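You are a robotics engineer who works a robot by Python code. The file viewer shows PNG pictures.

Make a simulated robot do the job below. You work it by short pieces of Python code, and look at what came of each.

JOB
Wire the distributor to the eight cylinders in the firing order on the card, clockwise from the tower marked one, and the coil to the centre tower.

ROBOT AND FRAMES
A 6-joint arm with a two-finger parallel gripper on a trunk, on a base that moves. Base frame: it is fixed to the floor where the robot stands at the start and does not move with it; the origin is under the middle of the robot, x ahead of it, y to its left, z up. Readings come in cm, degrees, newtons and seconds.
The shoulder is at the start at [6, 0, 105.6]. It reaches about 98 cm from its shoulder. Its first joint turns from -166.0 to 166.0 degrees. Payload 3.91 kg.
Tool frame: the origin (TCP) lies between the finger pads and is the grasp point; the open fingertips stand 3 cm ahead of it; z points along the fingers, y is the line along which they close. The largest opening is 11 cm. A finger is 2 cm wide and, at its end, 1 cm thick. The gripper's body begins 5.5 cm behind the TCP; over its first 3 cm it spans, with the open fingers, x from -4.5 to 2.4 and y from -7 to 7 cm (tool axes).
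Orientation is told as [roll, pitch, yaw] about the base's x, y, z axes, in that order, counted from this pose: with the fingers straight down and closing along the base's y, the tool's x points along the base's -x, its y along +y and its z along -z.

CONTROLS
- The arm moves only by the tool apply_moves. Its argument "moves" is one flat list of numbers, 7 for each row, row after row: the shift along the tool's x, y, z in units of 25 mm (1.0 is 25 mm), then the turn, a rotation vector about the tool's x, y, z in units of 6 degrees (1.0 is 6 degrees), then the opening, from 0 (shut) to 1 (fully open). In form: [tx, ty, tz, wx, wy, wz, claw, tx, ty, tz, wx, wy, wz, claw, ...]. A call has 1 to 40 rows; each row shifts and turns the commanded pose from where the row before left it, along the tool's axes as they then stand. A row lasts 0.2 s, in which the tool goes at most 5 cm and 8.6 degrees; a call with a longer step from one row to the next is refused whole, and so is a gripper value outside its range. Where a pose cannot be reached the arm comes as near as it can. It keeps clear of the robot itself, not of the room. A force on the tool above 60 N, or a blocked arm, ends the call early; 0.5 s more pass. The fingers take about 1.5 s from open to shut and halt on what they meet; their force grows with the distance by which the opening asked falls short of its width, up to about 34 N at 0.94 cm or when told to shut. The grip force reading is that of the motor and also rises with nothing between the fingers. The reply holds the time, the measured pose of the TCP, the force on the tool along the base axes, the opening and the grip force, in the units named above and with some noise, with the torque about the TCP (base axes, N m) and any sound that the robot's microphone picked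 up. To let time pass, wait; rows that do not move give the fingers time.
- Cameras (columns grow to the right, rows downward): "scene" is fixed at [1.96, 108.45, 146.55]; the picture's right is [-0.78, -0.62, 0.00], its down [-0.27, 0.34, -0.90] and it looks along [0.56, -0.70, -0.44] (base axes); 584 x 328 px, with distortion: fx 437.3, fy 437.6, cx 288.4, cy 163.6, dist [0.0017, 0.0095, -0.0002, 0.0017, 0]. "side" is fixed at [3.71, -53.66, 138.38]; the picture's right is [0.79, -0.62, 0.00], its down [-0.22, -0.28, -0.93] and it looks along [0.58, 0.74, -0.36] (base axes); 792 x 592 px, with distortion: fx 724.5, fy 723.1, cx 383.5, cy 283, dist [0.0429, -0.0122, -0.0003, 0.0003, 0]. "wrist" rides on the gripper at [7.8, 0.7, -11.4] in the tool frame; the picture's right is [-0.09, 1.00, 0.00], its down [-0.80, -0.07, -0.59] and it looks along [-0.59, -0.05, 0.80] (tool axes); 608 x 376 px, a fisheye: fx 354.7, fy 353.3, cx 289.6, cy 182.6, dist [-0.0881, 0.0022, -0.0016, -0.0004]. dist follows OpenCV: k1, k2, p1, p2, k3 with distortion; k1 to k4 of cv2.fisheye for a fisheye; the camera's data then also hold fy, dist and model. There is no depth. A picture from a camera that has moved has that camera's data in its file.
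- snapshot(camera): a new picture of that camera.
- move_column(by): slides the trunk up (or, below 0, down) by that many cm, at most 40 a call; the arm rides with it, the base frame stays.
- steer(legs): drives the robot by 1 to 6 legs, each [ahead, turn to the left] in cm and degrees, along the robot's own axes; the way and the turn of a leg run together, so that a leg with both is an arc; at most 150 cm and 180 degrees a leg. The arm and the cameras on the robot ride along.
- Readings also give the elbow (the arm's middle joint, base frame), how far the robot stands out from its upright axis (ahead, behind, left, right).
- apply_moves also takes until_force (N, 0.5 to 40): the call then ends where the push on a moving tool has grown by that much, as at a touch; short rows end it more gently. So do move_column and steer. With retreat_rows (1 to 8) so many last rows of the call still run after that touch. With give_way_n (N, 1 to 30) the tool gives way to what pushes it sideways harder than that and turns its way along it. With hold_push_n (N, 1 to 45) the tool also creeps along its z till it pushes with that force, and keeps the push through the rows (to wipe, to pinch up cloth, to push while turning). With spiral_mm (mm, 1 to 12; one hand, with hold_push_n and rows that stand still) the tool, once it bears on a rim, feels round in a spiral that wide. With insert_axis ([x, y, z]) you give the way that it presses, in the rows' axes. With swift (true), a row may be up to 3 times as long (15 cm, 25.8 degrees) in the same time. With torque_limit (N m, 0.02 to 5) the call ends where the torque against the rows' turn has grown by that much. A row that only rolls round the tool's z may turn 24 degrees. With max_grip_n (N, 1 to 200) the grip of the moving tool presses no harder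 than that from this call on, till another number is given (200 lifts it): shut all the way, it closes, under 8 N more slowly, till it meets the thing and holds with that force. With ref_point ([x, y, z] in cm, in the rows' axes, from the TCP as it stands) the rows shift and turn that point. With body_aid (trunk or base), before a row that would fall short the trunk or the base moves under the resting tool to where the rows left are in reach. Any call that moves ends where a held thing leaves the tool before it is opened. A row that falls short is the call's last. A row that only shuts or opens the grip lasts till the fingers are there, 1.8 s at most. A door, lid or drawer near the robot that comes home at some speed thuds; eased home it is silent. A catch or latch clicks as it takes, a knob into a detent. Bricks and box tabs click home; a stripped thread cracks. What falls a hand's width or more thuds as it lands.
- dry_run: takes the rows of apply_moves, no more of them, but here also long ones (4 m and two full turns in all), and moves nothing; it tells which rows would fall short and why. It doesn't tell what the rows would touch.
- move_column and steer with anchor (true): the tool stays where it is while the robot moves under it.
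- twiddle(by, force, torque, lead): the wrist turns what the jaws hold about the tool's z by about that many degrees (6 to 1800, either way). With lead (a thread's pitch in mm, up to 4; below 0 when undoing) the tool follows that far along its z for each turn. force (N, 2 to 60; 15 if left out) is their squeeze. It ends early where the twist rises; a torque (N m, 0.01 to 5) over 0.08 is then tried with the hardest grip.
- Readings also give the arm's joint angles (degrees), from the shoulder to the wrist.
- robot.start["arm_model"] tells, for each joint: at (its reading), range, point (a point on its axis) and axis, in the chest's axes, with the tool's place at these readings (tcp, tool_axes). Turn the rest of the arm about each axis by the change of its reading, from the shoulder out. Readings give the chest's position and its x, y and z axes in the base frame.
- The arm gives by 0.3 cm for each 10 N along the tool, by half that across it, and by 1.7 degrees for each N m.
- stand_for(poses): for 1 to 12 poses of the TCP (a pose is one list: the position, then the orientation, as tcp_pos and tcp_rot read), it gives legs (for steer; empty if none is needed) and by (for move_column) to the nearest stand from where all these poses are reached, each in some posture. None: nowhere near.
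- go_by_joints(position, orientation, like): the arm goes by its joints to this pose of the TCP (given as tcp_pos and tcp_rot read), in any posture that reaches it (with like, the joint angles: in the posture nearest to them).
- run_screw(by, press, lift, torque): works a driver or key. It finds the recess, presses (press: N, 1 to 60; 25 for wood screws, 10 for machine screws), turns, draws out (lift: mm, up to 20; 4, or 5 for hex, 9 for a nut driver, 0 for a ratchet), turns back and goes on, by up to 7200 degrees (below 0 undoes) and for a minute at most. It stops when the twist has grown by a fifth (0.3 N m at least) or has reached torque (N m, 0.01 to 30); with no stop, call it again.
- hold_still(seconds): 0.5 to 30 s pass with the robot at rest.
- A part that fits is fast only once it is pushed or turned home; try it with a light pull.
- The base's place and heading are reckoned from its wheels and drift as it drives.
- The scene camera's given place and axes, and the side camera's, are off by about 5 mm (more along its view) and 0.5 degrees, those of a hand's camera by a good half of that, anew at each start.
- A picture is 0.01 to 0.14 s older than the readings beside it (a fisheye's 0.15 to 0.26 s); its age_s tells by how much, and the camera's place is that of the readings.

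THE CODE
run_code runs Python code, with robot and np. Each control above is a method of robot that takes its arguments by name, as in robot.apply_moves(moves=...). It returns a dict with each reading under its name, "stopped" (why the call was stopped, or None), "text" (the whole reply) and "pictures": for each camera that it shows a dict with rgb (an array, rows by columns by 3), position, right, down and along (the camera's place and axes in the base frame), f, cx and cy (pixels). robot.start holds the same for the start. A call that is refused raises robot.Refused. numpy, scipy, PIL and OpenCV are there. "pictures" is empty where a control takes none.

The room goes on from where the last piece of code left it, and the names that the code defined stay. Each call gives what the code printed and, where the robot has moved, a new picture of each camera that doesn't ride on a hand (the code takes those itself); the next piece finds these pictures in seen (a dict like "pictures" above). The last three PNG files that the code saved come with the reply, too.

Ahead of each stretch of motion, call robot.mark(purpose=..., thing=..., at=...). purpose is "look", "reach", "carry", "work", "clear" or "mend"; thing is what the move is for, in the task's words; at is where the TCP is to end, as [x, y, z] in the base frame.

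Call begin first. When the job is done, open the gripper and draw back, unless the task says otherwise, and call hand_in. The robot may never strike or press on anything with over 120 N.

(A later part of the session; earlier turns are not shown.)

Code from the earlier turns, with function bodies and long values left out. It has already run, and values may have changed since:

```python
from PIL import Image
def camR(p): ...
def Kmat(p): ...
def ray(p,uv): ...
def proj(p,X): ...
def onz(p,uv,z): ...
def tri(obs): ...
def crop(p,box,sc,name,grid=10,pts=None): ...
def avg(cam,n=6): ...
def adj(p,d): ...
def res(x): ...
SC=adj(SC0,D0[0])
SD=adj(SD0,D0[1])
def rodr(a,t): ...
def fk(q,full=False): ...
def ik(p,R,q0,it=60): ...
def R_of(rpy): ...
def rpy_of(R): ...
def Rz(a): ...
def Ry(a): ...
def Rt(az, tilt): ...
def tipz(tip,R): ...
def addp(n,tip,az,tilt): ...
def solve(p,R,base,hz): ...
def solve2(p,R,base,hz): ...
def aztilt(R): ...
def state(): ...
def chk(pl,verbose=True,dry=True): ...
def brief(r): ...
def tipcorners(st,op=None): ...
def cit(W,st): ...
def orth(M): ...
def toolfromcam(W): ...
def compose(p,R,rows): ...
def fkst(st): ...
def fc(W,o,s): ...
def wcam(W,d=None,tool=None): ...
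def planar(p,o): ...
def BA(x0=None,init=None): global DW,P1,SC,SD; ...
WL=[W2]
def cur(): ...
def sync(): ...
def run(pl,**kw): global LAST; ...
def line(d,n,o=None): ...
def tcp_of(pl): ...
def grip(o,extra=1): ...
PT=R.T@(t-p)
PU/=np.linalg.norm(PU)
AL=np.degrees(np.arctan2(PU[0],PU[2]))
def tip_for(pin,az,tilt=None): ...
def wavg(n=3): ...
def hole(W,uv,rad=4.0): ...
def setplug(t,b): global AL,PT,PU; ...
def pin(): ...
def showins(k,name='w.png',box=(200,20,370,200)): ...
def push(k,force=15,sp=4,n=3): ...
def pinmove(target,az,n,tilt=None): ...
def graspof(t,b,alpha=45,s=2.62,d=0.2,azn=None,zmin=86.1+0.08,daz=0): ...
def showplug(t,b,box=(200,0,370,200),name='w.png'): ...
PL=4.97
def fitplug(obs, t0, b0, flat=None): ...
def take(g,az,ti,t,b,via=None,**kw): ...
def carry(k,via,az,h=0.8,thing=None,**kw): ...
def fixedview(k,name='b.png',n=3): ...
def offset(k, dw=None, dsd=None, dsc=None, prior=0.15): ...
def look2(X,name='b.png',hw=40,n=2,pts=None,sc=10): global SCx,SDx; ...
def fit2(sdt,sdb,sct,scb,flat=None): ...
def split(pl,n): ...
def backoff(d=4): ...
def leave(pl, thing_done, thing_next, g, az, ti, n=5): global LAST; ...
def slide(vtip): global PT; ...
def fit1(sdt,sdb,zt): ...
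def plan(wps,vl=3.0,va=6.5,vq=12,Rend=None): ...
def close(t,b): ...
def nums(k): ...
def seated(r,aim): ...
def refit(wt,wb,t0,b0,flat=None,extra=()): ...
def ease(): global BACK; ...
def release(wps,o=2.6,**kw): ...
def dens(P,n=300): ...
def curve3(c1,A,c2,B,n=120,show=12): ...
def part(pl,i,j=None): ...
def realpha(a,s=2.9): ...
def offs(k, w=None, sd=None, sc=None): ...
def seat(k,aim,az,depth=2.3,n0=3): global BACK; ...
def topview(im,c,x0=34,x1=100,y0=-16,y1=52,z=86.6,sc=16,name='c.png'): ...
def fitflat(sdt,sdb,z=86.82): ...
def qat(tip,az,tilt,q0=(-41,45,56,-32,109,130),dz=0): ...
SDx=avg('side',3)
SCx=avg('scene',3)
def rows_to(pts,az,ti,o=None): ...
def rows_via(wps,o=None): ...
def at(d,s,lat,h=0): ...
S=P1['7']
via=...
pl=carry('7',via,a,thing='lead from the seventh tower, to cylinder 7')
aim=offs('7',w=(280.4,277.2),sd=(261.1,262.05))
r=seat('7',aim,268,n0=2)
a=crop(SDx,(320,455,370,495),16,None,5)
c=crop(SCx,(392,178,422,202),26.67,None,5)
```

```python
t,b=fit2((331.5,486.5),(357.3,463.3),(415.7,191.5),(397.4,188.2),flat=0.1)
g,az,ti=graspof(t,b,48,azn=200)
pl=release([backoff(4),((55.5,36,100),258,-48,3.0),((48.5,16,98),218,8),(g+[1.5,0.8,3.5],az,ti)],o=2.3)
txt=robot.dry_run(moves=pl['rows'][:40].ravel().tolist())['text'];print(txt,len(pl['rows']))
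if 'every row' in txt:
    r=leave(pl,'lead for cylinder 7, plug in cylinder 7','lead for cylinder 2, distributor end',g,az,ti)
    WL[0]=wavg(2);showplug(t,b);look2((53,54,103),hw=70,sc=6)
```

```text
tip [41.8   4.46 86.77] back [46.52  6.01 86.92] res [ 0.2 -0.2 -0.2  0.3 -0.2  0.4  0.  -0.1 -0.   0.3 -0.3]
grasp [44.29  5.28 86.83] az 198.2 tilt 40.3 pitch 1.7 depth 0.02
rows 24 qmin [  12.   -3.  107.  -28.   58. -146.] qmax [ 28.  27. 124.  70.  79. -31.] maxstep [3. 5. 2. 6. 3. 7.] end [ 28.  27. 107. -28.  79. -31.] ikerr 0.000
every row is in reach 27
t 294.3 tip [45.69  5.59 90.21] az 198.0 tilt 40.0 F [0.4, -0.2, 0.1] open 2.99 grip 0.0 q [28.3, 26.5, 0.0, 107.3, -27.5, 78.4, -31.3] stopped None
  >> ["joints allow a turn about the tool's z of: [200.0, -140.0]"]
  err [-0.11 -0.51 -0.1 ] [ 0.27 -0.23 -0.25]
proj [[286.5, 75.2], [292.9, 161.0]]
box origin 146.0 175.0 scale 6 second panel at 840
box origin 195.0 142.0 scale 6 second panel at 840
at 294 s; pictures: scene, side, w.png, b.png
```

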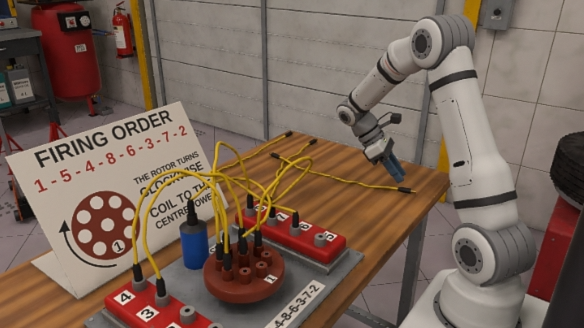

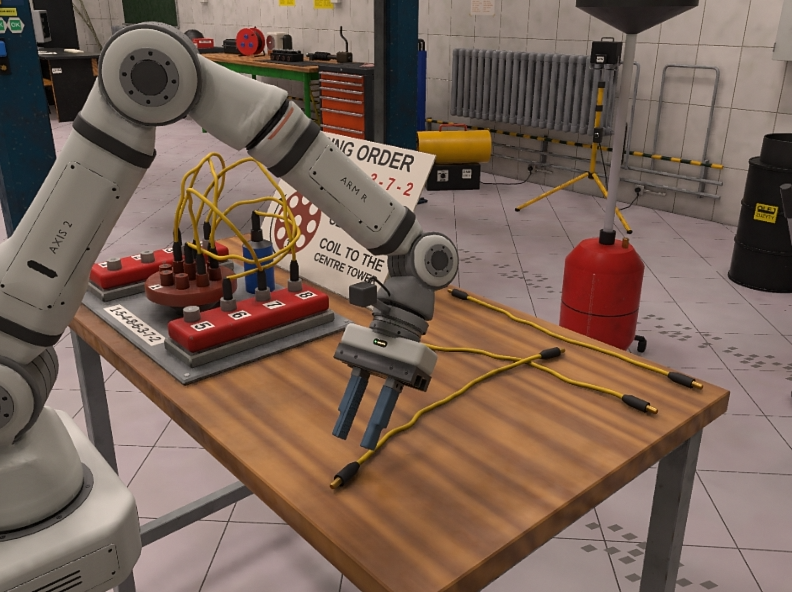

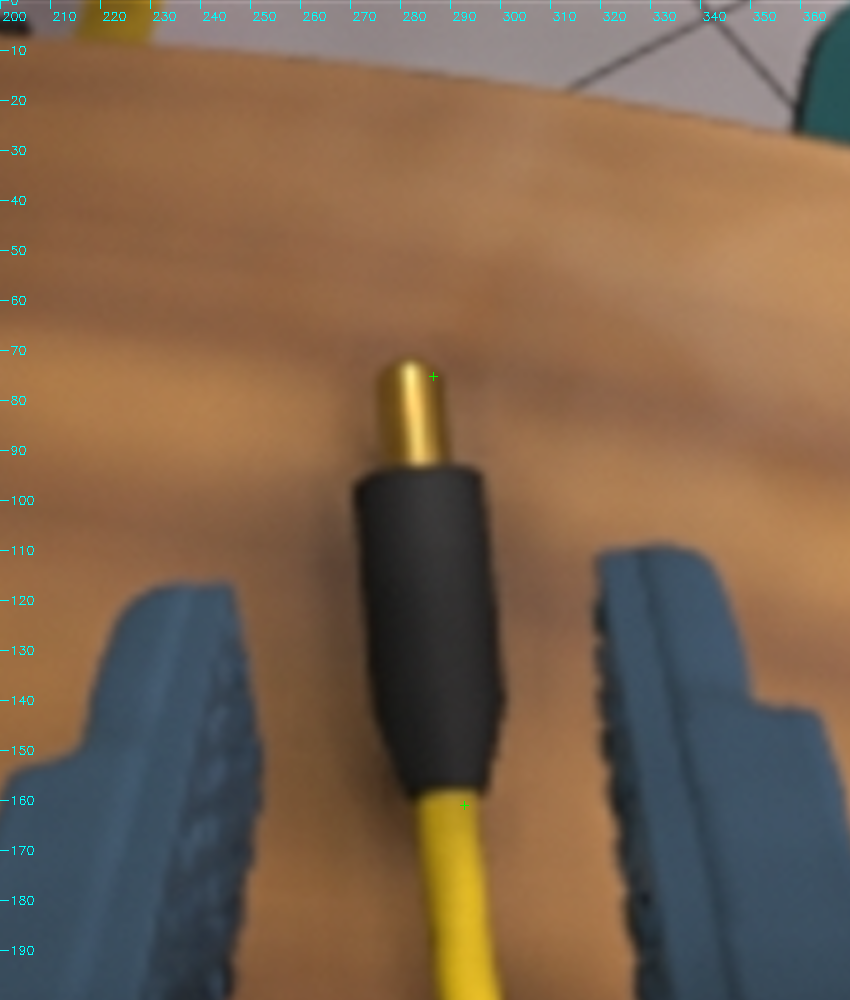

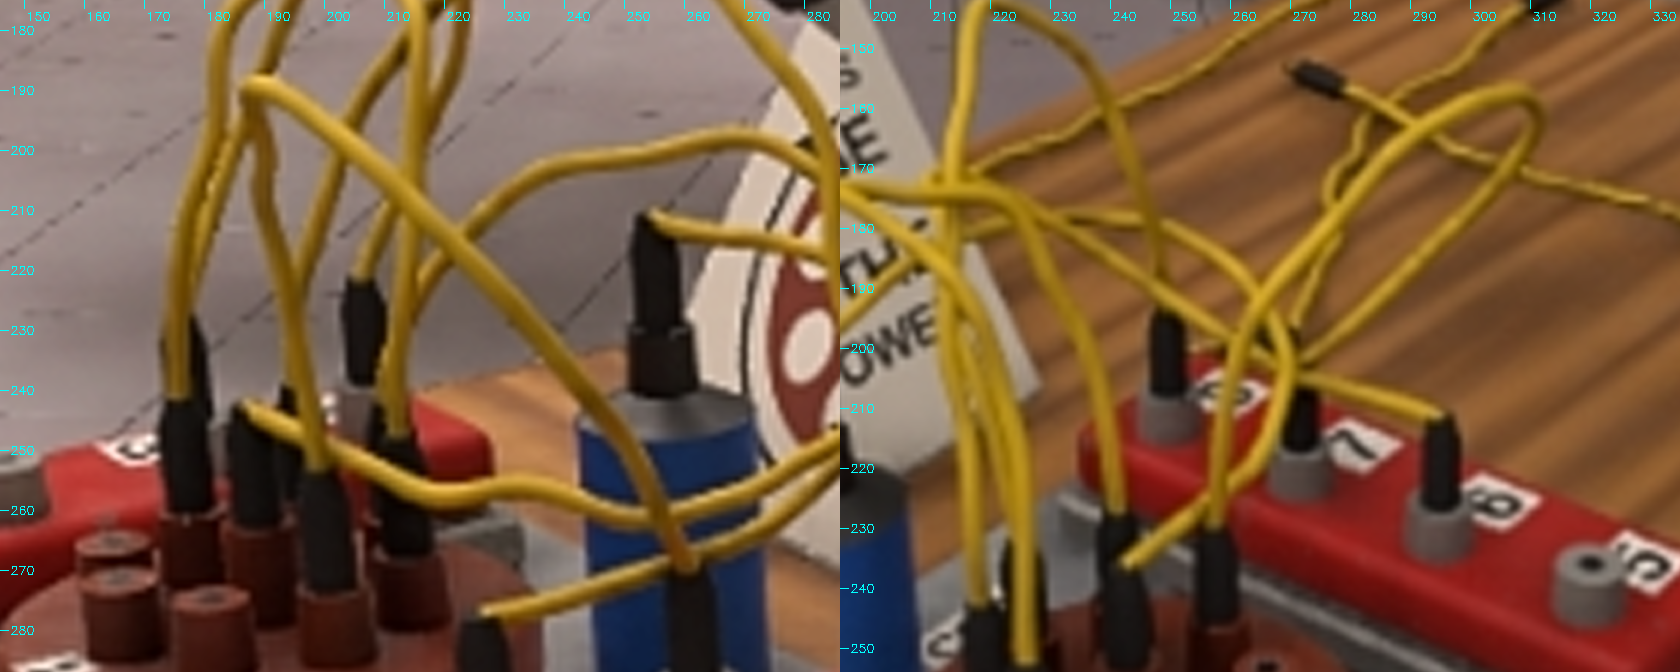

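```python
t,b=refit((281.9,72.5),(289.8,158.5),t,b,flat=0.1)
g,az,ti=graspof(t,b,49,azn=200)
print(take(g,az,ti,t,b,until_force=4))
ok=close(t,b);print(ok)
WL[0]=wavg(2);p,R=cur();showplug(p+R@PT,p+R@(PT-PL*PU))
G7=curve3(SD,[(199,253),(197,238),(194,222),(189.5,208),(189.5,199),(187.5,190),(192,190),(205,199),(220,213),(236,231),(250,248),(257,262),(260,269)],SC,[(257.5,230),(259,215),(261,199),(268,188),(277,178),(286,167),(297,159),(307,157),(311,162),(307,171),(295,182),(283,194),(272,202)],show=14)
for a in (160,170,180): print(a,qat(P1['H']+[0,0,1.3],a,-49,q0=(-55,0,135,-70,40,110)))
```

```text
tip [41.73  4.18 86.83] back [46.42  5.82 86.92] off [0.06 0.18 0.01] res [ 0.2  0.4 -0.1 -0.3  0.6 -0.3 -0.5  0.5  0.1 -0.1  0.3 -0.1 -0.   0.2  0.7  0.1  0.6  0.1]
grasp [44.2   5.04 86.82] az 199.2 tilt 40.1 pitch 0.9 depth 0.05
t 296.2 tip [44.05  5.43 86.88] az 199.5 tilt 40.0 F [-0.4, 0.4, -0.7] open 2.99 grip 0.0 q [29.1, 28.2, 0.0, 111.3, -29.6, 72.7, -30.0] stopped None
  >> ["joints allow a turn about the tool's z of: [200.0, -140.0]"]
  err [-0.16  0.39  0.06] [0.1  0.01 0.25]
(array([ 1.97, -0.4 ,  4.71]), array([-1.79, -0.42,  1.45]))
t 297.0 tip [44.16  5.4  86.78] az 199.5 tilt 39.9 F [0.2, -0.7, 0.5] open 1.33 grip 33.7 q [29.0, 28.0, 0.0, 111.6, -29.8, 72.3, -29.5] stopped None
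  >> ['mean force: [0.12, -0.22, 0.18]', "joints allow a turn about the tool's z of: [200.0, -140.0]"]
alpha 49.20808666788247
[2.11 0.02 4.69] [-1.66  0.02  1.44]
True
proj [[281.4, 75.5], [288.5, 182.6]]
len 39.8 maxgap 0.15
[[51.4, 58.1, 98.3], [51.2, 57.8, 101.4], [50.8, 57.8, 104.5], [50.0, 56.8, 107.2], [49.2, 54.5, 109.2], [48.7, 52.2, 110.9], [48.4, 49.1, 111.2], [48.6, 46.2, 110.4], [49.6, 43.8, 108.5], [50.8, 42.3, 106.2], [52.5, 41.9, 103.7], [54.1, 43.5, 101.6], [55.5, 45.0, 99.3], [56.9, 47.2, 97.6]]
160 (array([-61.,   7., 131., -64.,  57., 127.]), np.float64(0.0))
170 (array([-60.,   3., 136., -71.,  49., 124.]), np.float64(0.0))
180 (array([-57.,  -1., 140., -78.,  41., 122.]), np.float64(0.0))
at 297 s; pictures: scene, side, w.png
```

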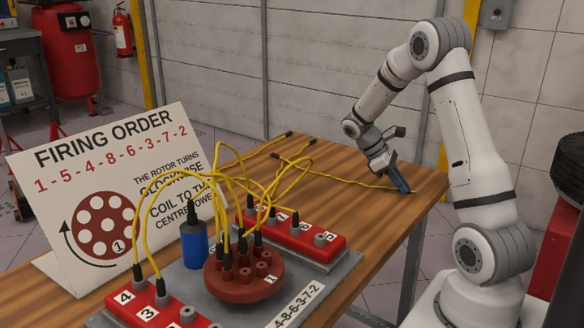

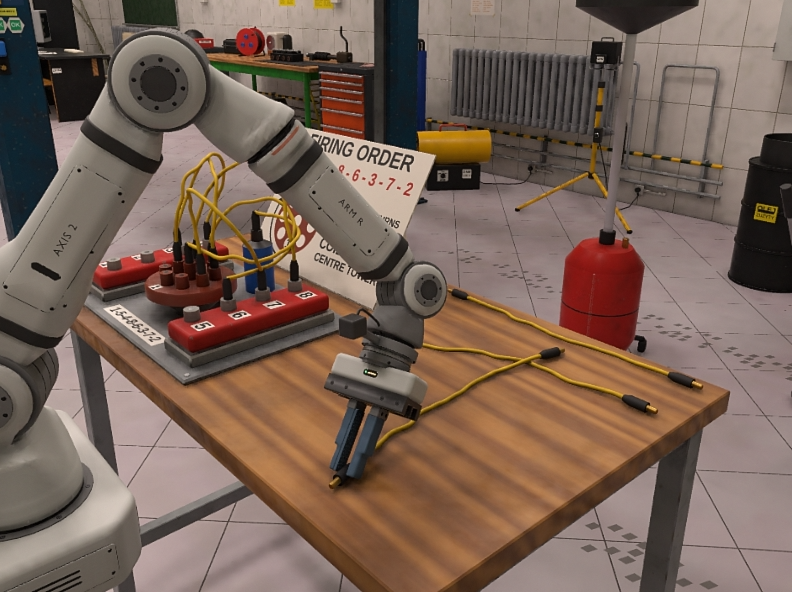

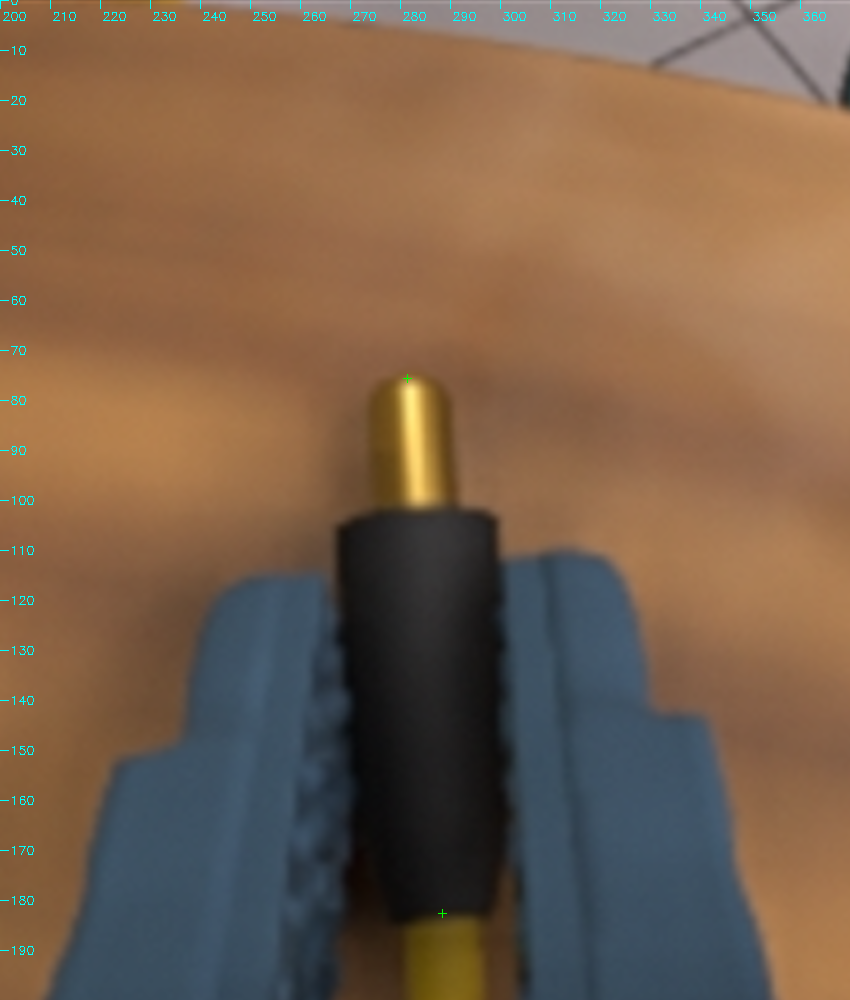

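```python
H=P1['H'];a=172
via=[((43,6,97),198,30),((42,11,114),193,15),((42,38,110),183,2),((43.5,54,103.5),174,-30),(tip_for(H+[-1.2,-0.2,2.6],a),a,-AL)]
pl=carry('H',via,a,thing='lead for cylinder 2, to the eighth tower')
if 'every row' in robot.dry_run(moves=pl['rows'].ravel().tolist())['text']:
    run(pl);WL[0]=wavg(2);showins('H');fixedview('H');nums('H')
```

```text
rows 32 qmin [-61. -20. 100. -69.  49. -46.] qmax [ 34.  28. 135.   0.  94. 119.] maxstep [ 7.  5.  3. 10.  6. 12.] end [-59.  -0. 135. -69.  49. 119.] ikerr 0.000
every row is in reach
t 303.9 tip [48.76 59.12 98.32] az 171.9 tilt -48.8 F [0.5, 0.3, -1.1] open 1.33 grip 34.1 q [-59.0, -0.3, 0.0, 135.0, -68.7, 48.7, 118.6] stopped None
  >> ["joints allow a turn about the tool's z of: [50.0, -290.0]"]
  err [ 0.3  -0.04  0.02] [ 0.29  0.35 -0.14]
pin-socket [ 0.28 -0.02  0.81]
[[182.38, 269.94], [181.28, 274.71]]
[[264.85, 249.35], [265.94, 253.4]]
wrist pin, hole [[281.7, 75.5], [279.7, 57.8]]
at 305 s; pictures: scene, side, w.png, b.png
```

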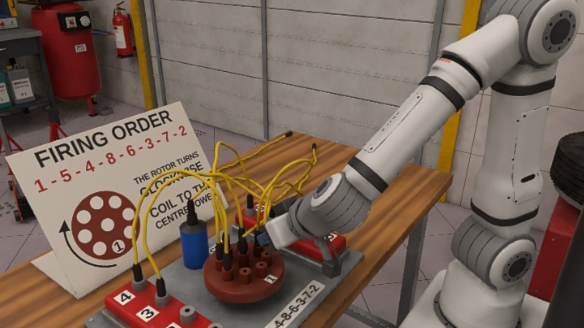

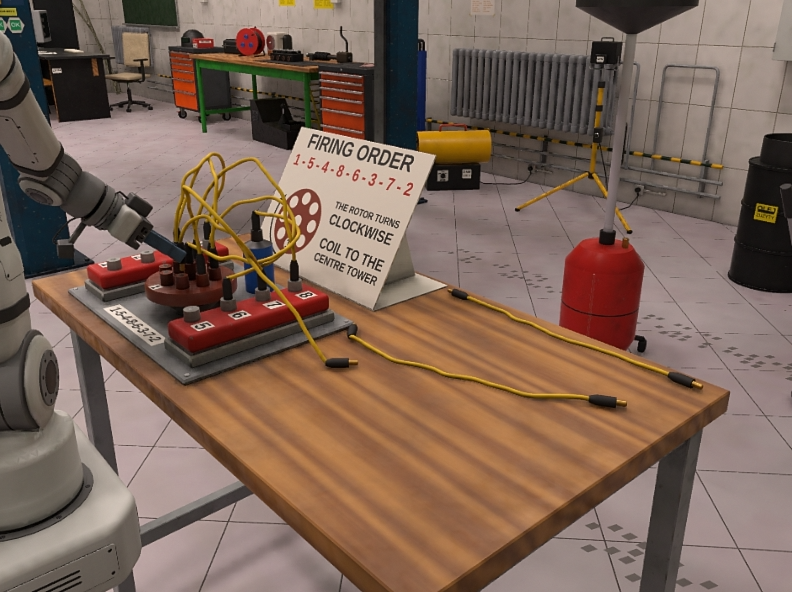

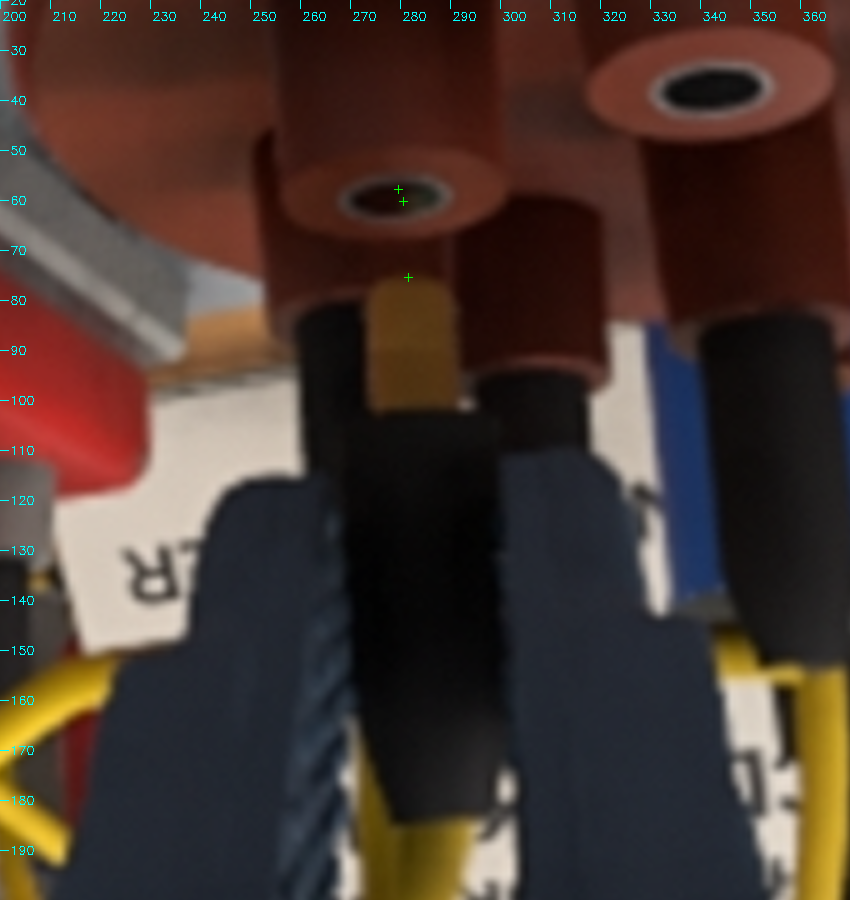

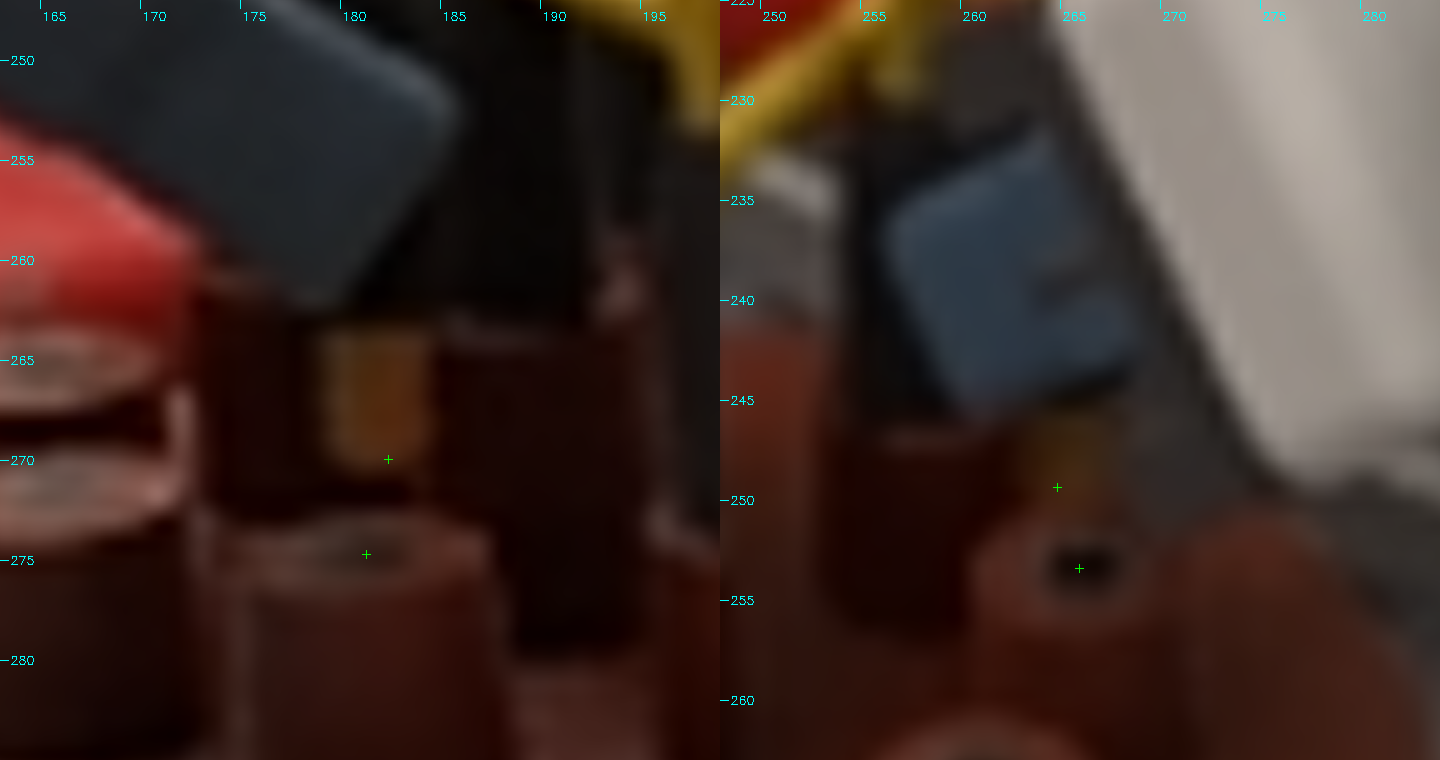

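```python
aim=offs('H',w=(282.0,279.2),sd=(182.0,181.2),sc=(265.3,266.1))
r=seat('H',aim,172,n0=2);print(seated(r,aim))
look2((60,31,87),hw=30,sc=13);crop(SDx,(150,140,420,390),4,'a.png',10);
```

```text
d [np.float64(0.7937641376905731), np.float64(-0.3000468748693095), np.float64(0.2913661062949018)]
delta [-0.05  0.03] true offset [0.23 0.02]
t 306.2 tip [48.48 59.2  97.94] az 171.9 tilt -49.2 F [-0.6, -0.1, -1.2] open 1.33 grip 34.0 q [-59.4, 0.4, 0.0, 135.4, -69.6, 49.0, 120.1] stopped None
  >> ["joints allow a turn about the tool's z of: [50.0, -290.0]"]
  err [-0.03  0.09  0.17] [-0.19  0.03 -0.11]
  off [-0.04  0.07  0.42]
t 307.9 tip [48.32 59.07 96.09] az 171.9 tilt -50.3 F [-3.9, -1.2, 23.2] open 1.32 grip 34.7 q [-60.0, 2.7, 0.0, 137.2, -74.1, 48.6, 126.5] stopped None
  >> ["joints allow a turn about the tool's z of: [40.0, -300.0]", 'heard: snap']
  err [-0.24 -0.05  0.83] [-0.03 -1.1  -0.12]
pin-socket [-0.15 -0.05 -1.43]
True
box origin 303.0 332.0 scale 13 second panel at 780
box origin 276.0 184.0 scale 13 second panel at 780
at 308 s; pictures: scene, side, b.png, a.png
```

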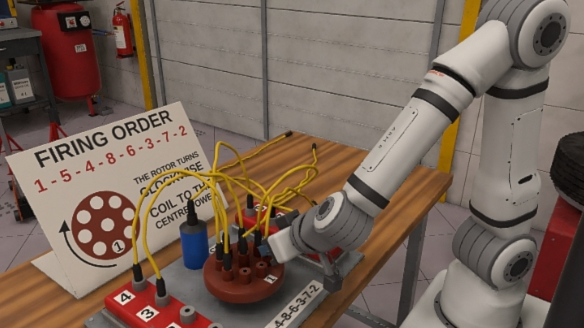

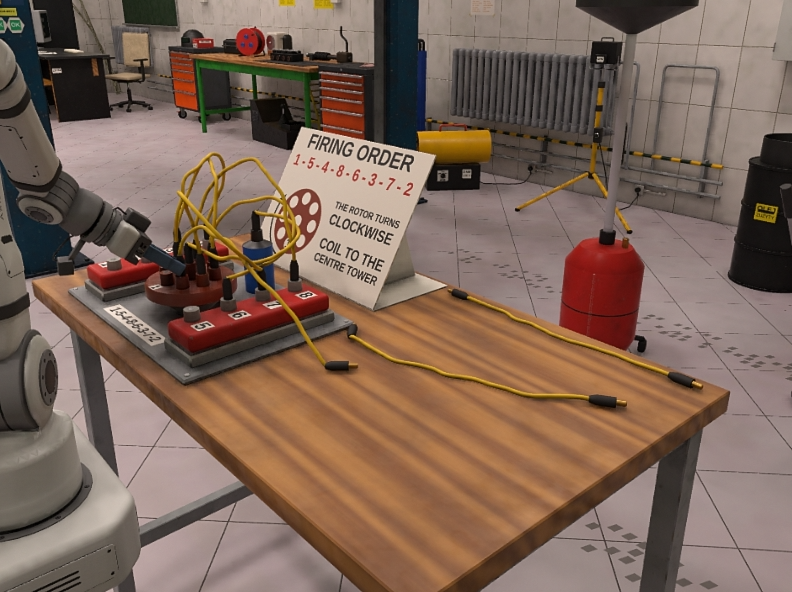

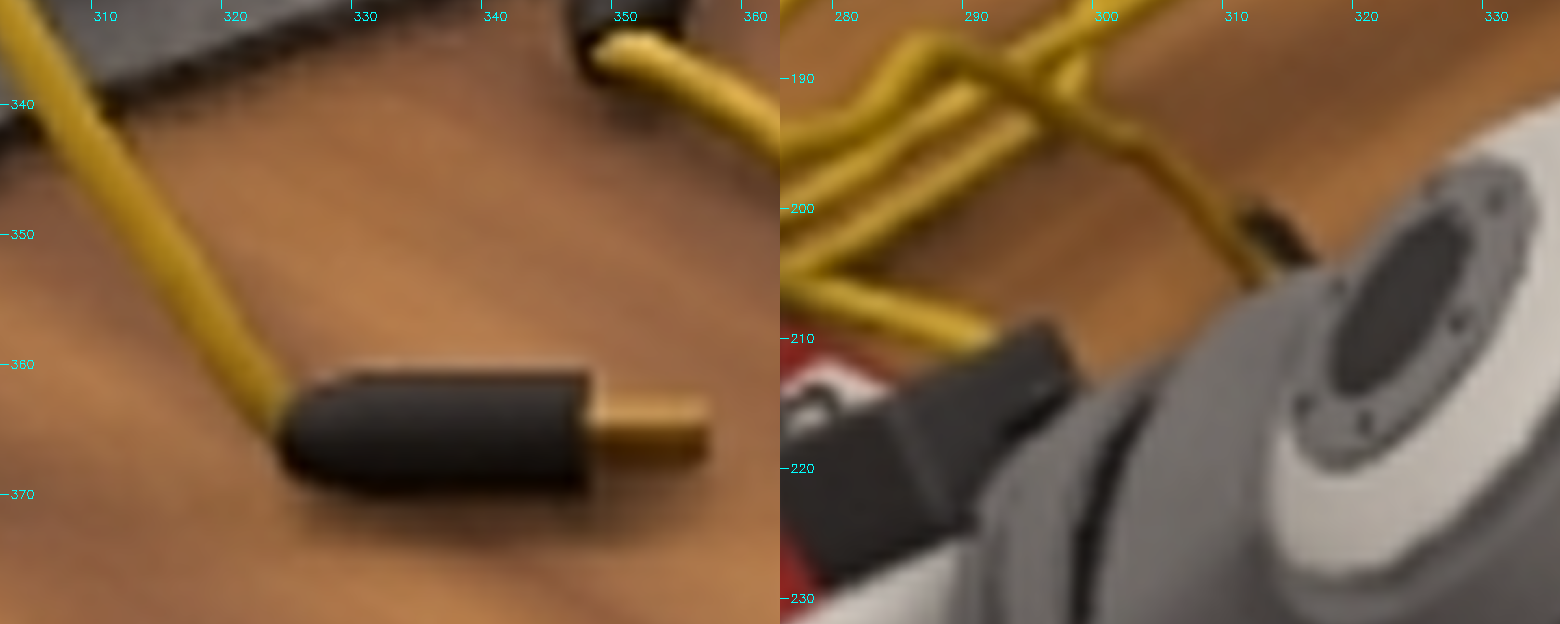

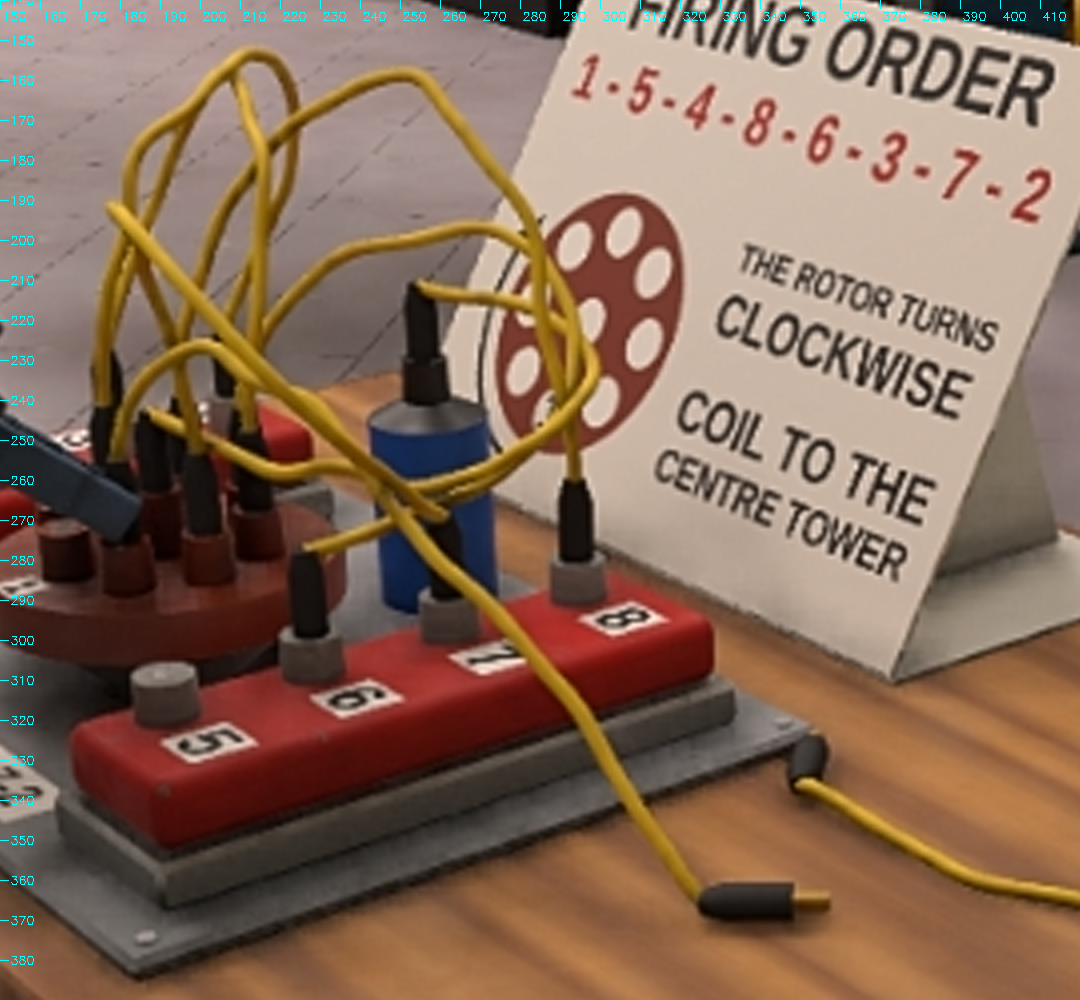

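```python
t,b=fitflat((357.4,365.0),(324.5,365.6))
g,az,ti=graspof(t,b,63,azn=320)
pl=release([backoff(4),((43,55,105),184,-30,3.0),((44,36,106),230,4),((55,29,97),300,22),(g+[-0.8,0.2,3.4],az,ti)],o=2.3)
txt=robot.dry_run(moves=pl['rows'][:40].ravel().tolist())['text'];print(txt,len(pl['rows']))
if 'every row' in txt:
    r=leave(pl,'lead for cylinder 2, plug in the eighth tower','lead for cylinder 2, free end',g,az,ti)
    WL[0]=wavg(2);showplug(t,b);look2((52,48,100),hw=70,sc=6)
```

```text
tip [61.48 26.51 86.77] back [57.34 29.27 86.87] res [-0.  0.  0.  0. -0.  0.  0.]
grasp [59.29 27.97 86.62] az 326.3 tilt 25.9 pitch 1.1 depth 0.20
rows 34 qmin [ -65.  -21.  120.  -74.   24. -113.] qmax [  0.   6. 137.   2.  77. 126.] maxstep [ 6.  5.  2.  8.  6. 12.] end [   0.    6.  133.  -38.   24. -113.] ikerr 0.000
every row is in reach 37
t 316.4 tip [58.48 28.04 89.89] az 326.5 tilt 25.9 F [0.2, 0.1, -0.1] open 3.05 grip 0.1 q [0.6, 5.7, 0.0, 133.2, -37.9, 23.9, -112.9] stopped None
  >> ["joints allow a turn about the tool's z of: [280.0, -60.0]"]
  err [-0.02 -0.13 -0.13] [-0.05  0.01  0.21]
proj [[275.7, 68.8], [282.7, 160.3]]
box origin 159.0 203.0 scale 6 second panel at 840
box origin 218.0 145.0 scale 6 second panel at 840
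at 316 s; pictures: scene, side, w.png, b.png
```

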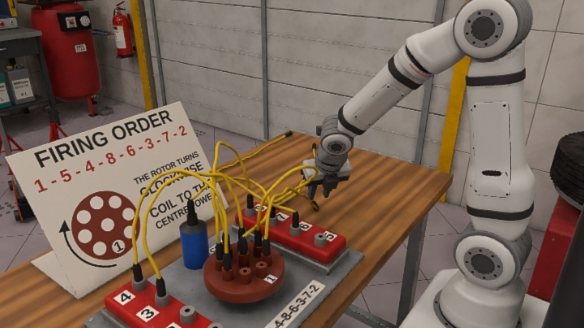

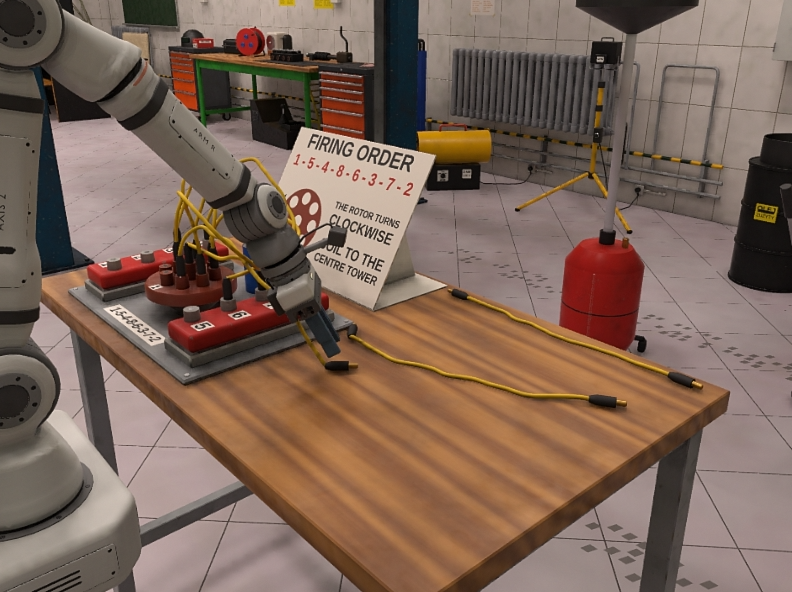

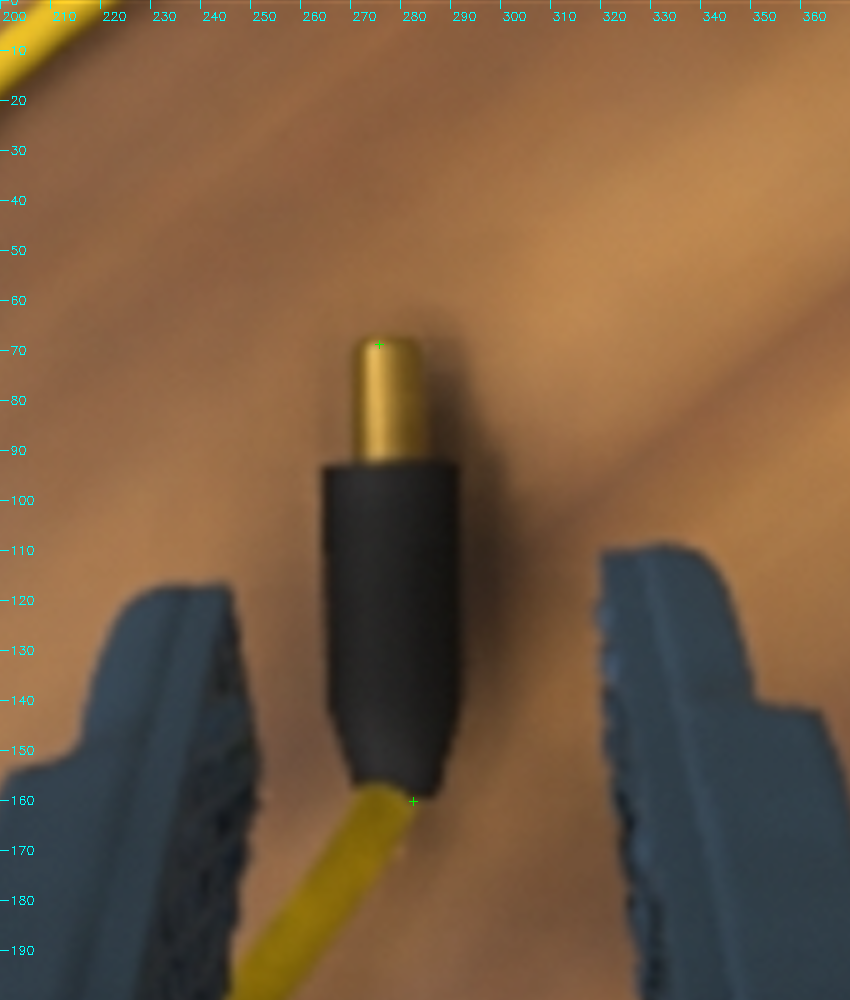

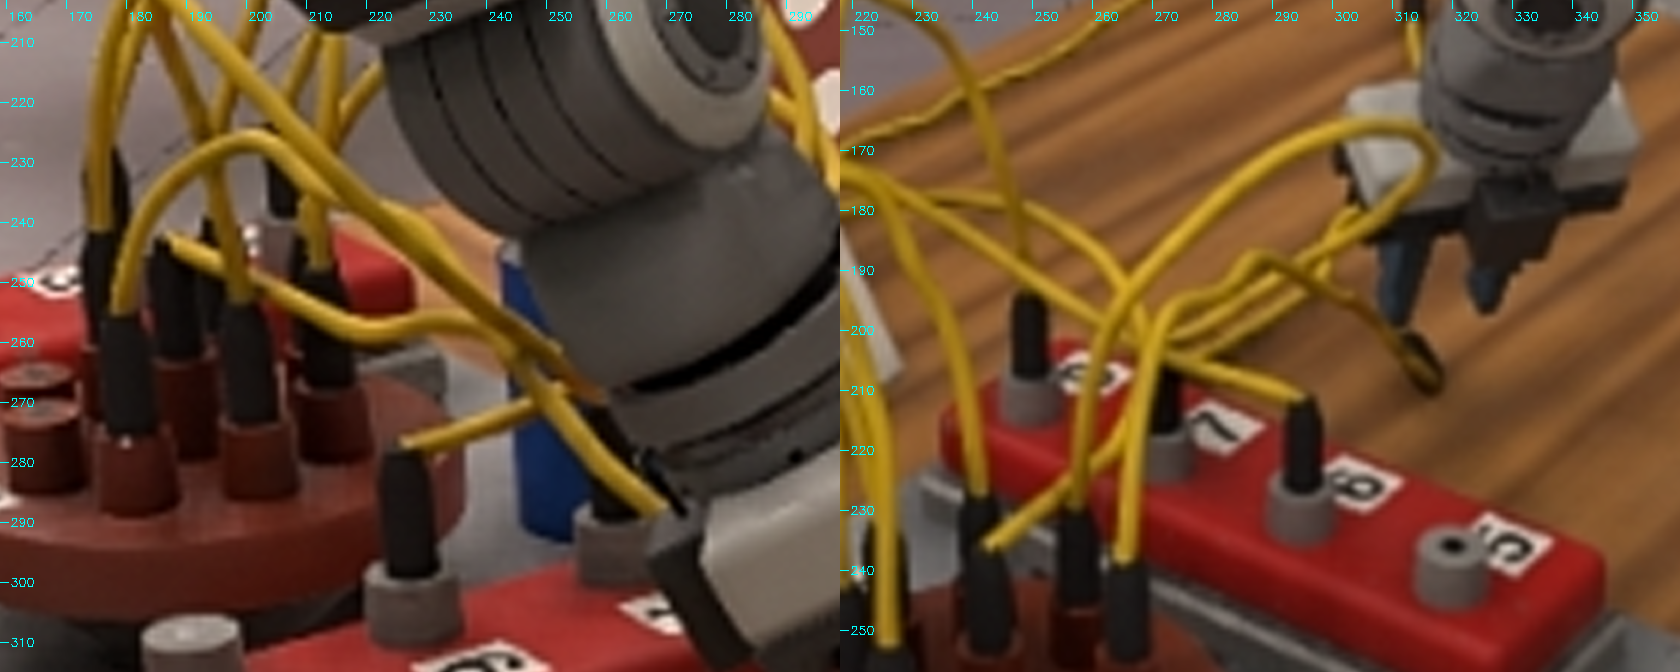

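```python
t,b=refit((277.2,67.5),(279.3,159),t,b,flat=0.1)
g,az,ti=graspof(t,b,63,azn=320)
print(take(g,az,ti,t,b,until_force=4))
ok=close(t,b);print(ok)
WL[0]=wavg(2);p,R=cur();showplug(p+R@PT,p+R@(PT-PL*PU))
via=[((56,28,93),312,22),((44,33,102),255,8),((41.5,50,112),200,-8),((46,69,118),160,-30),((51,78.3,109),146,-50),(tip_for(P1['2']+[0.3,0,4],145),145,-AL)]
pl=carry('2',via,145,thing='lead from the eighth tower, to cylinder 2')
```

```text
tip [61.48 26.41 86.79] back [57.5  29.38 86.82] off [-0.06  0.02 -0.  ] res [-0.  -0.1  0.   0.1 -0.   0.2  0.1 -0.3 -0.  -0.3  0.1 -0.  -0.2  0.4]
grasp [59.38 27.97 86.63] az 323.2 tilt 26.7 pitch 0.3 depth 0.18
t 318.4 tip [59.44 27.97 86.56] az 323.0 tilt 27.0 F [0.2, -0.6, 0.0] open 3.05 grip 0.1 q [-0.5, 11.2, 0.0, 133.4, -51.3, 21.4, -95.0] stopped None
  >> ["joints allow a turn about the tool's z of: [270.0, -70.0]"]
  err [ 0.05  0.01 -0.07] [-0.19 -0.17 -0.23]
(array([2.4 , 0.02, 3.96]), array([-2.02,  0.04,  1.69]))
t 319.1 tip [59.46 27.97 86.54] az 323.0 tilt 26.9 F [0.6, -0.4, 0.2] open 1.38 grip 33.2 q [-0.5, 11.3, 0.0, 133.4, -51.3, 21.3, -94.9] stopped None
  >> ['mean force: [0.14, 0.19, -0.02]', "joints allow a turn about the tool's z of: [270.0, -70.0]"]
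alpha 62.75560350621082
[2.39 0.02 3.94] [-2.03  0.02  1.66]
True
proj [[280.4, 74.9], [289.2, 186.3]]
rows 39 qmin [ -71.  -19.   76.  -58.   21. -108.] qmax [ -0.  37. 133.   1.  90. 130.] maxstep [ 5.  5.  5.  8.  7. 12.] end [-71.  37.  90. -58.  87. 130.] ikerr 0.000
every row is in reach
at 319 s; pictures: scene, side, w.png
```

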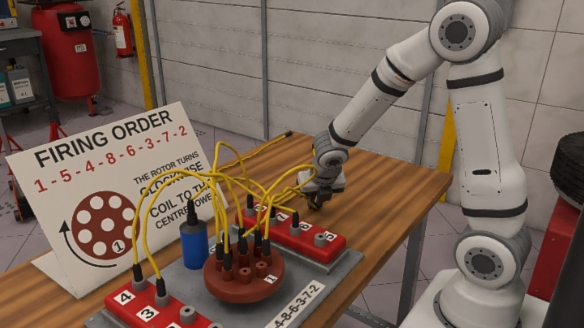

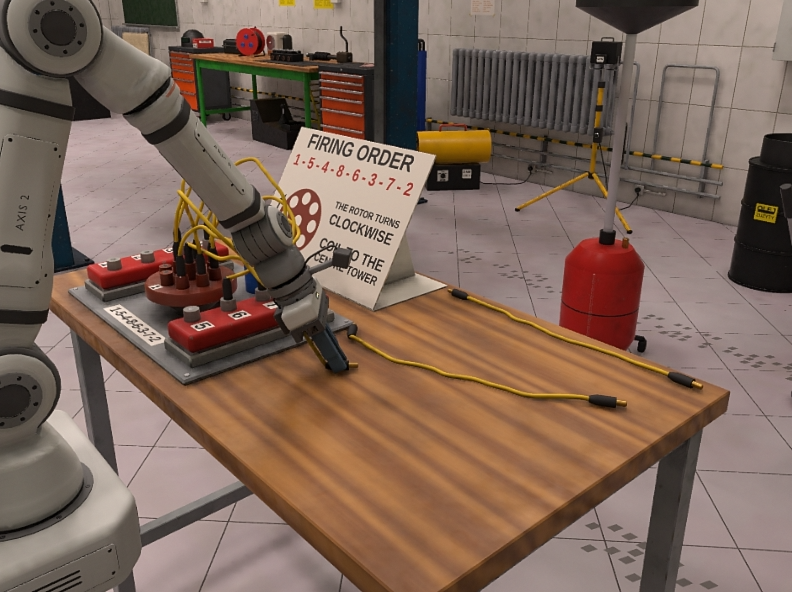

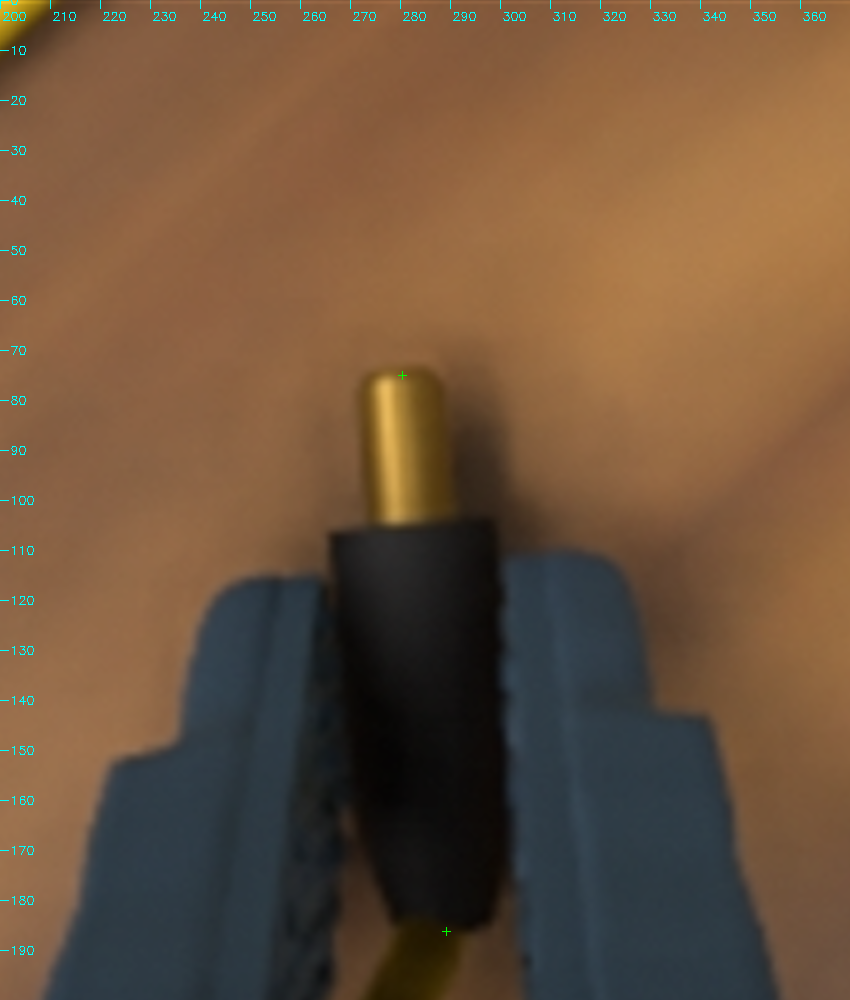

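```python
slide(73.3)
pl=carry('2',via,145,thing='lead from the eighth tower, to cylinder 2')
run(pl);WL[0]=wavg(2);showins('2');fixedview('2');nums('2')
```

```text
slide 0.08
rows 39 qmin [ -71.  -19.   76.  -58.   21. -108.] qmax [ -0.  37. 133.   1.  90. 130.] maxstep [ 5.  5.  5.  8.  7. 12.] end [-71.  37.  90. -58.  87. 130.] ikerr 0.000
every row is in reach
t 327.3 tip [49.69 77.3  97.48] az 145.1 tilt -62.5 F [0.8, 0.0, 0.0] open 1.39 grip 33.4 q [-71.2, 36.2, 0.0, 89.9, -57.9, 86.8, 129.5] stopped None
  >> ["joints allow a turn about the tool's z of: [40.0, -300.0]"]
  err [ 0.11 -0.17  0.25] [0.12 0.18 0.12]
pin-socket [ 0.1  -0.16  1.05]
[[146.79, 246.64], [146.62, 251.76]]
[[186.49, 304.21], [186.74, 309.87]]
wrist pin, hole [[280.2, 73.3], [279.9, 50.1]]
at 327 s; pictures: scene, side, w.png, b.png
```

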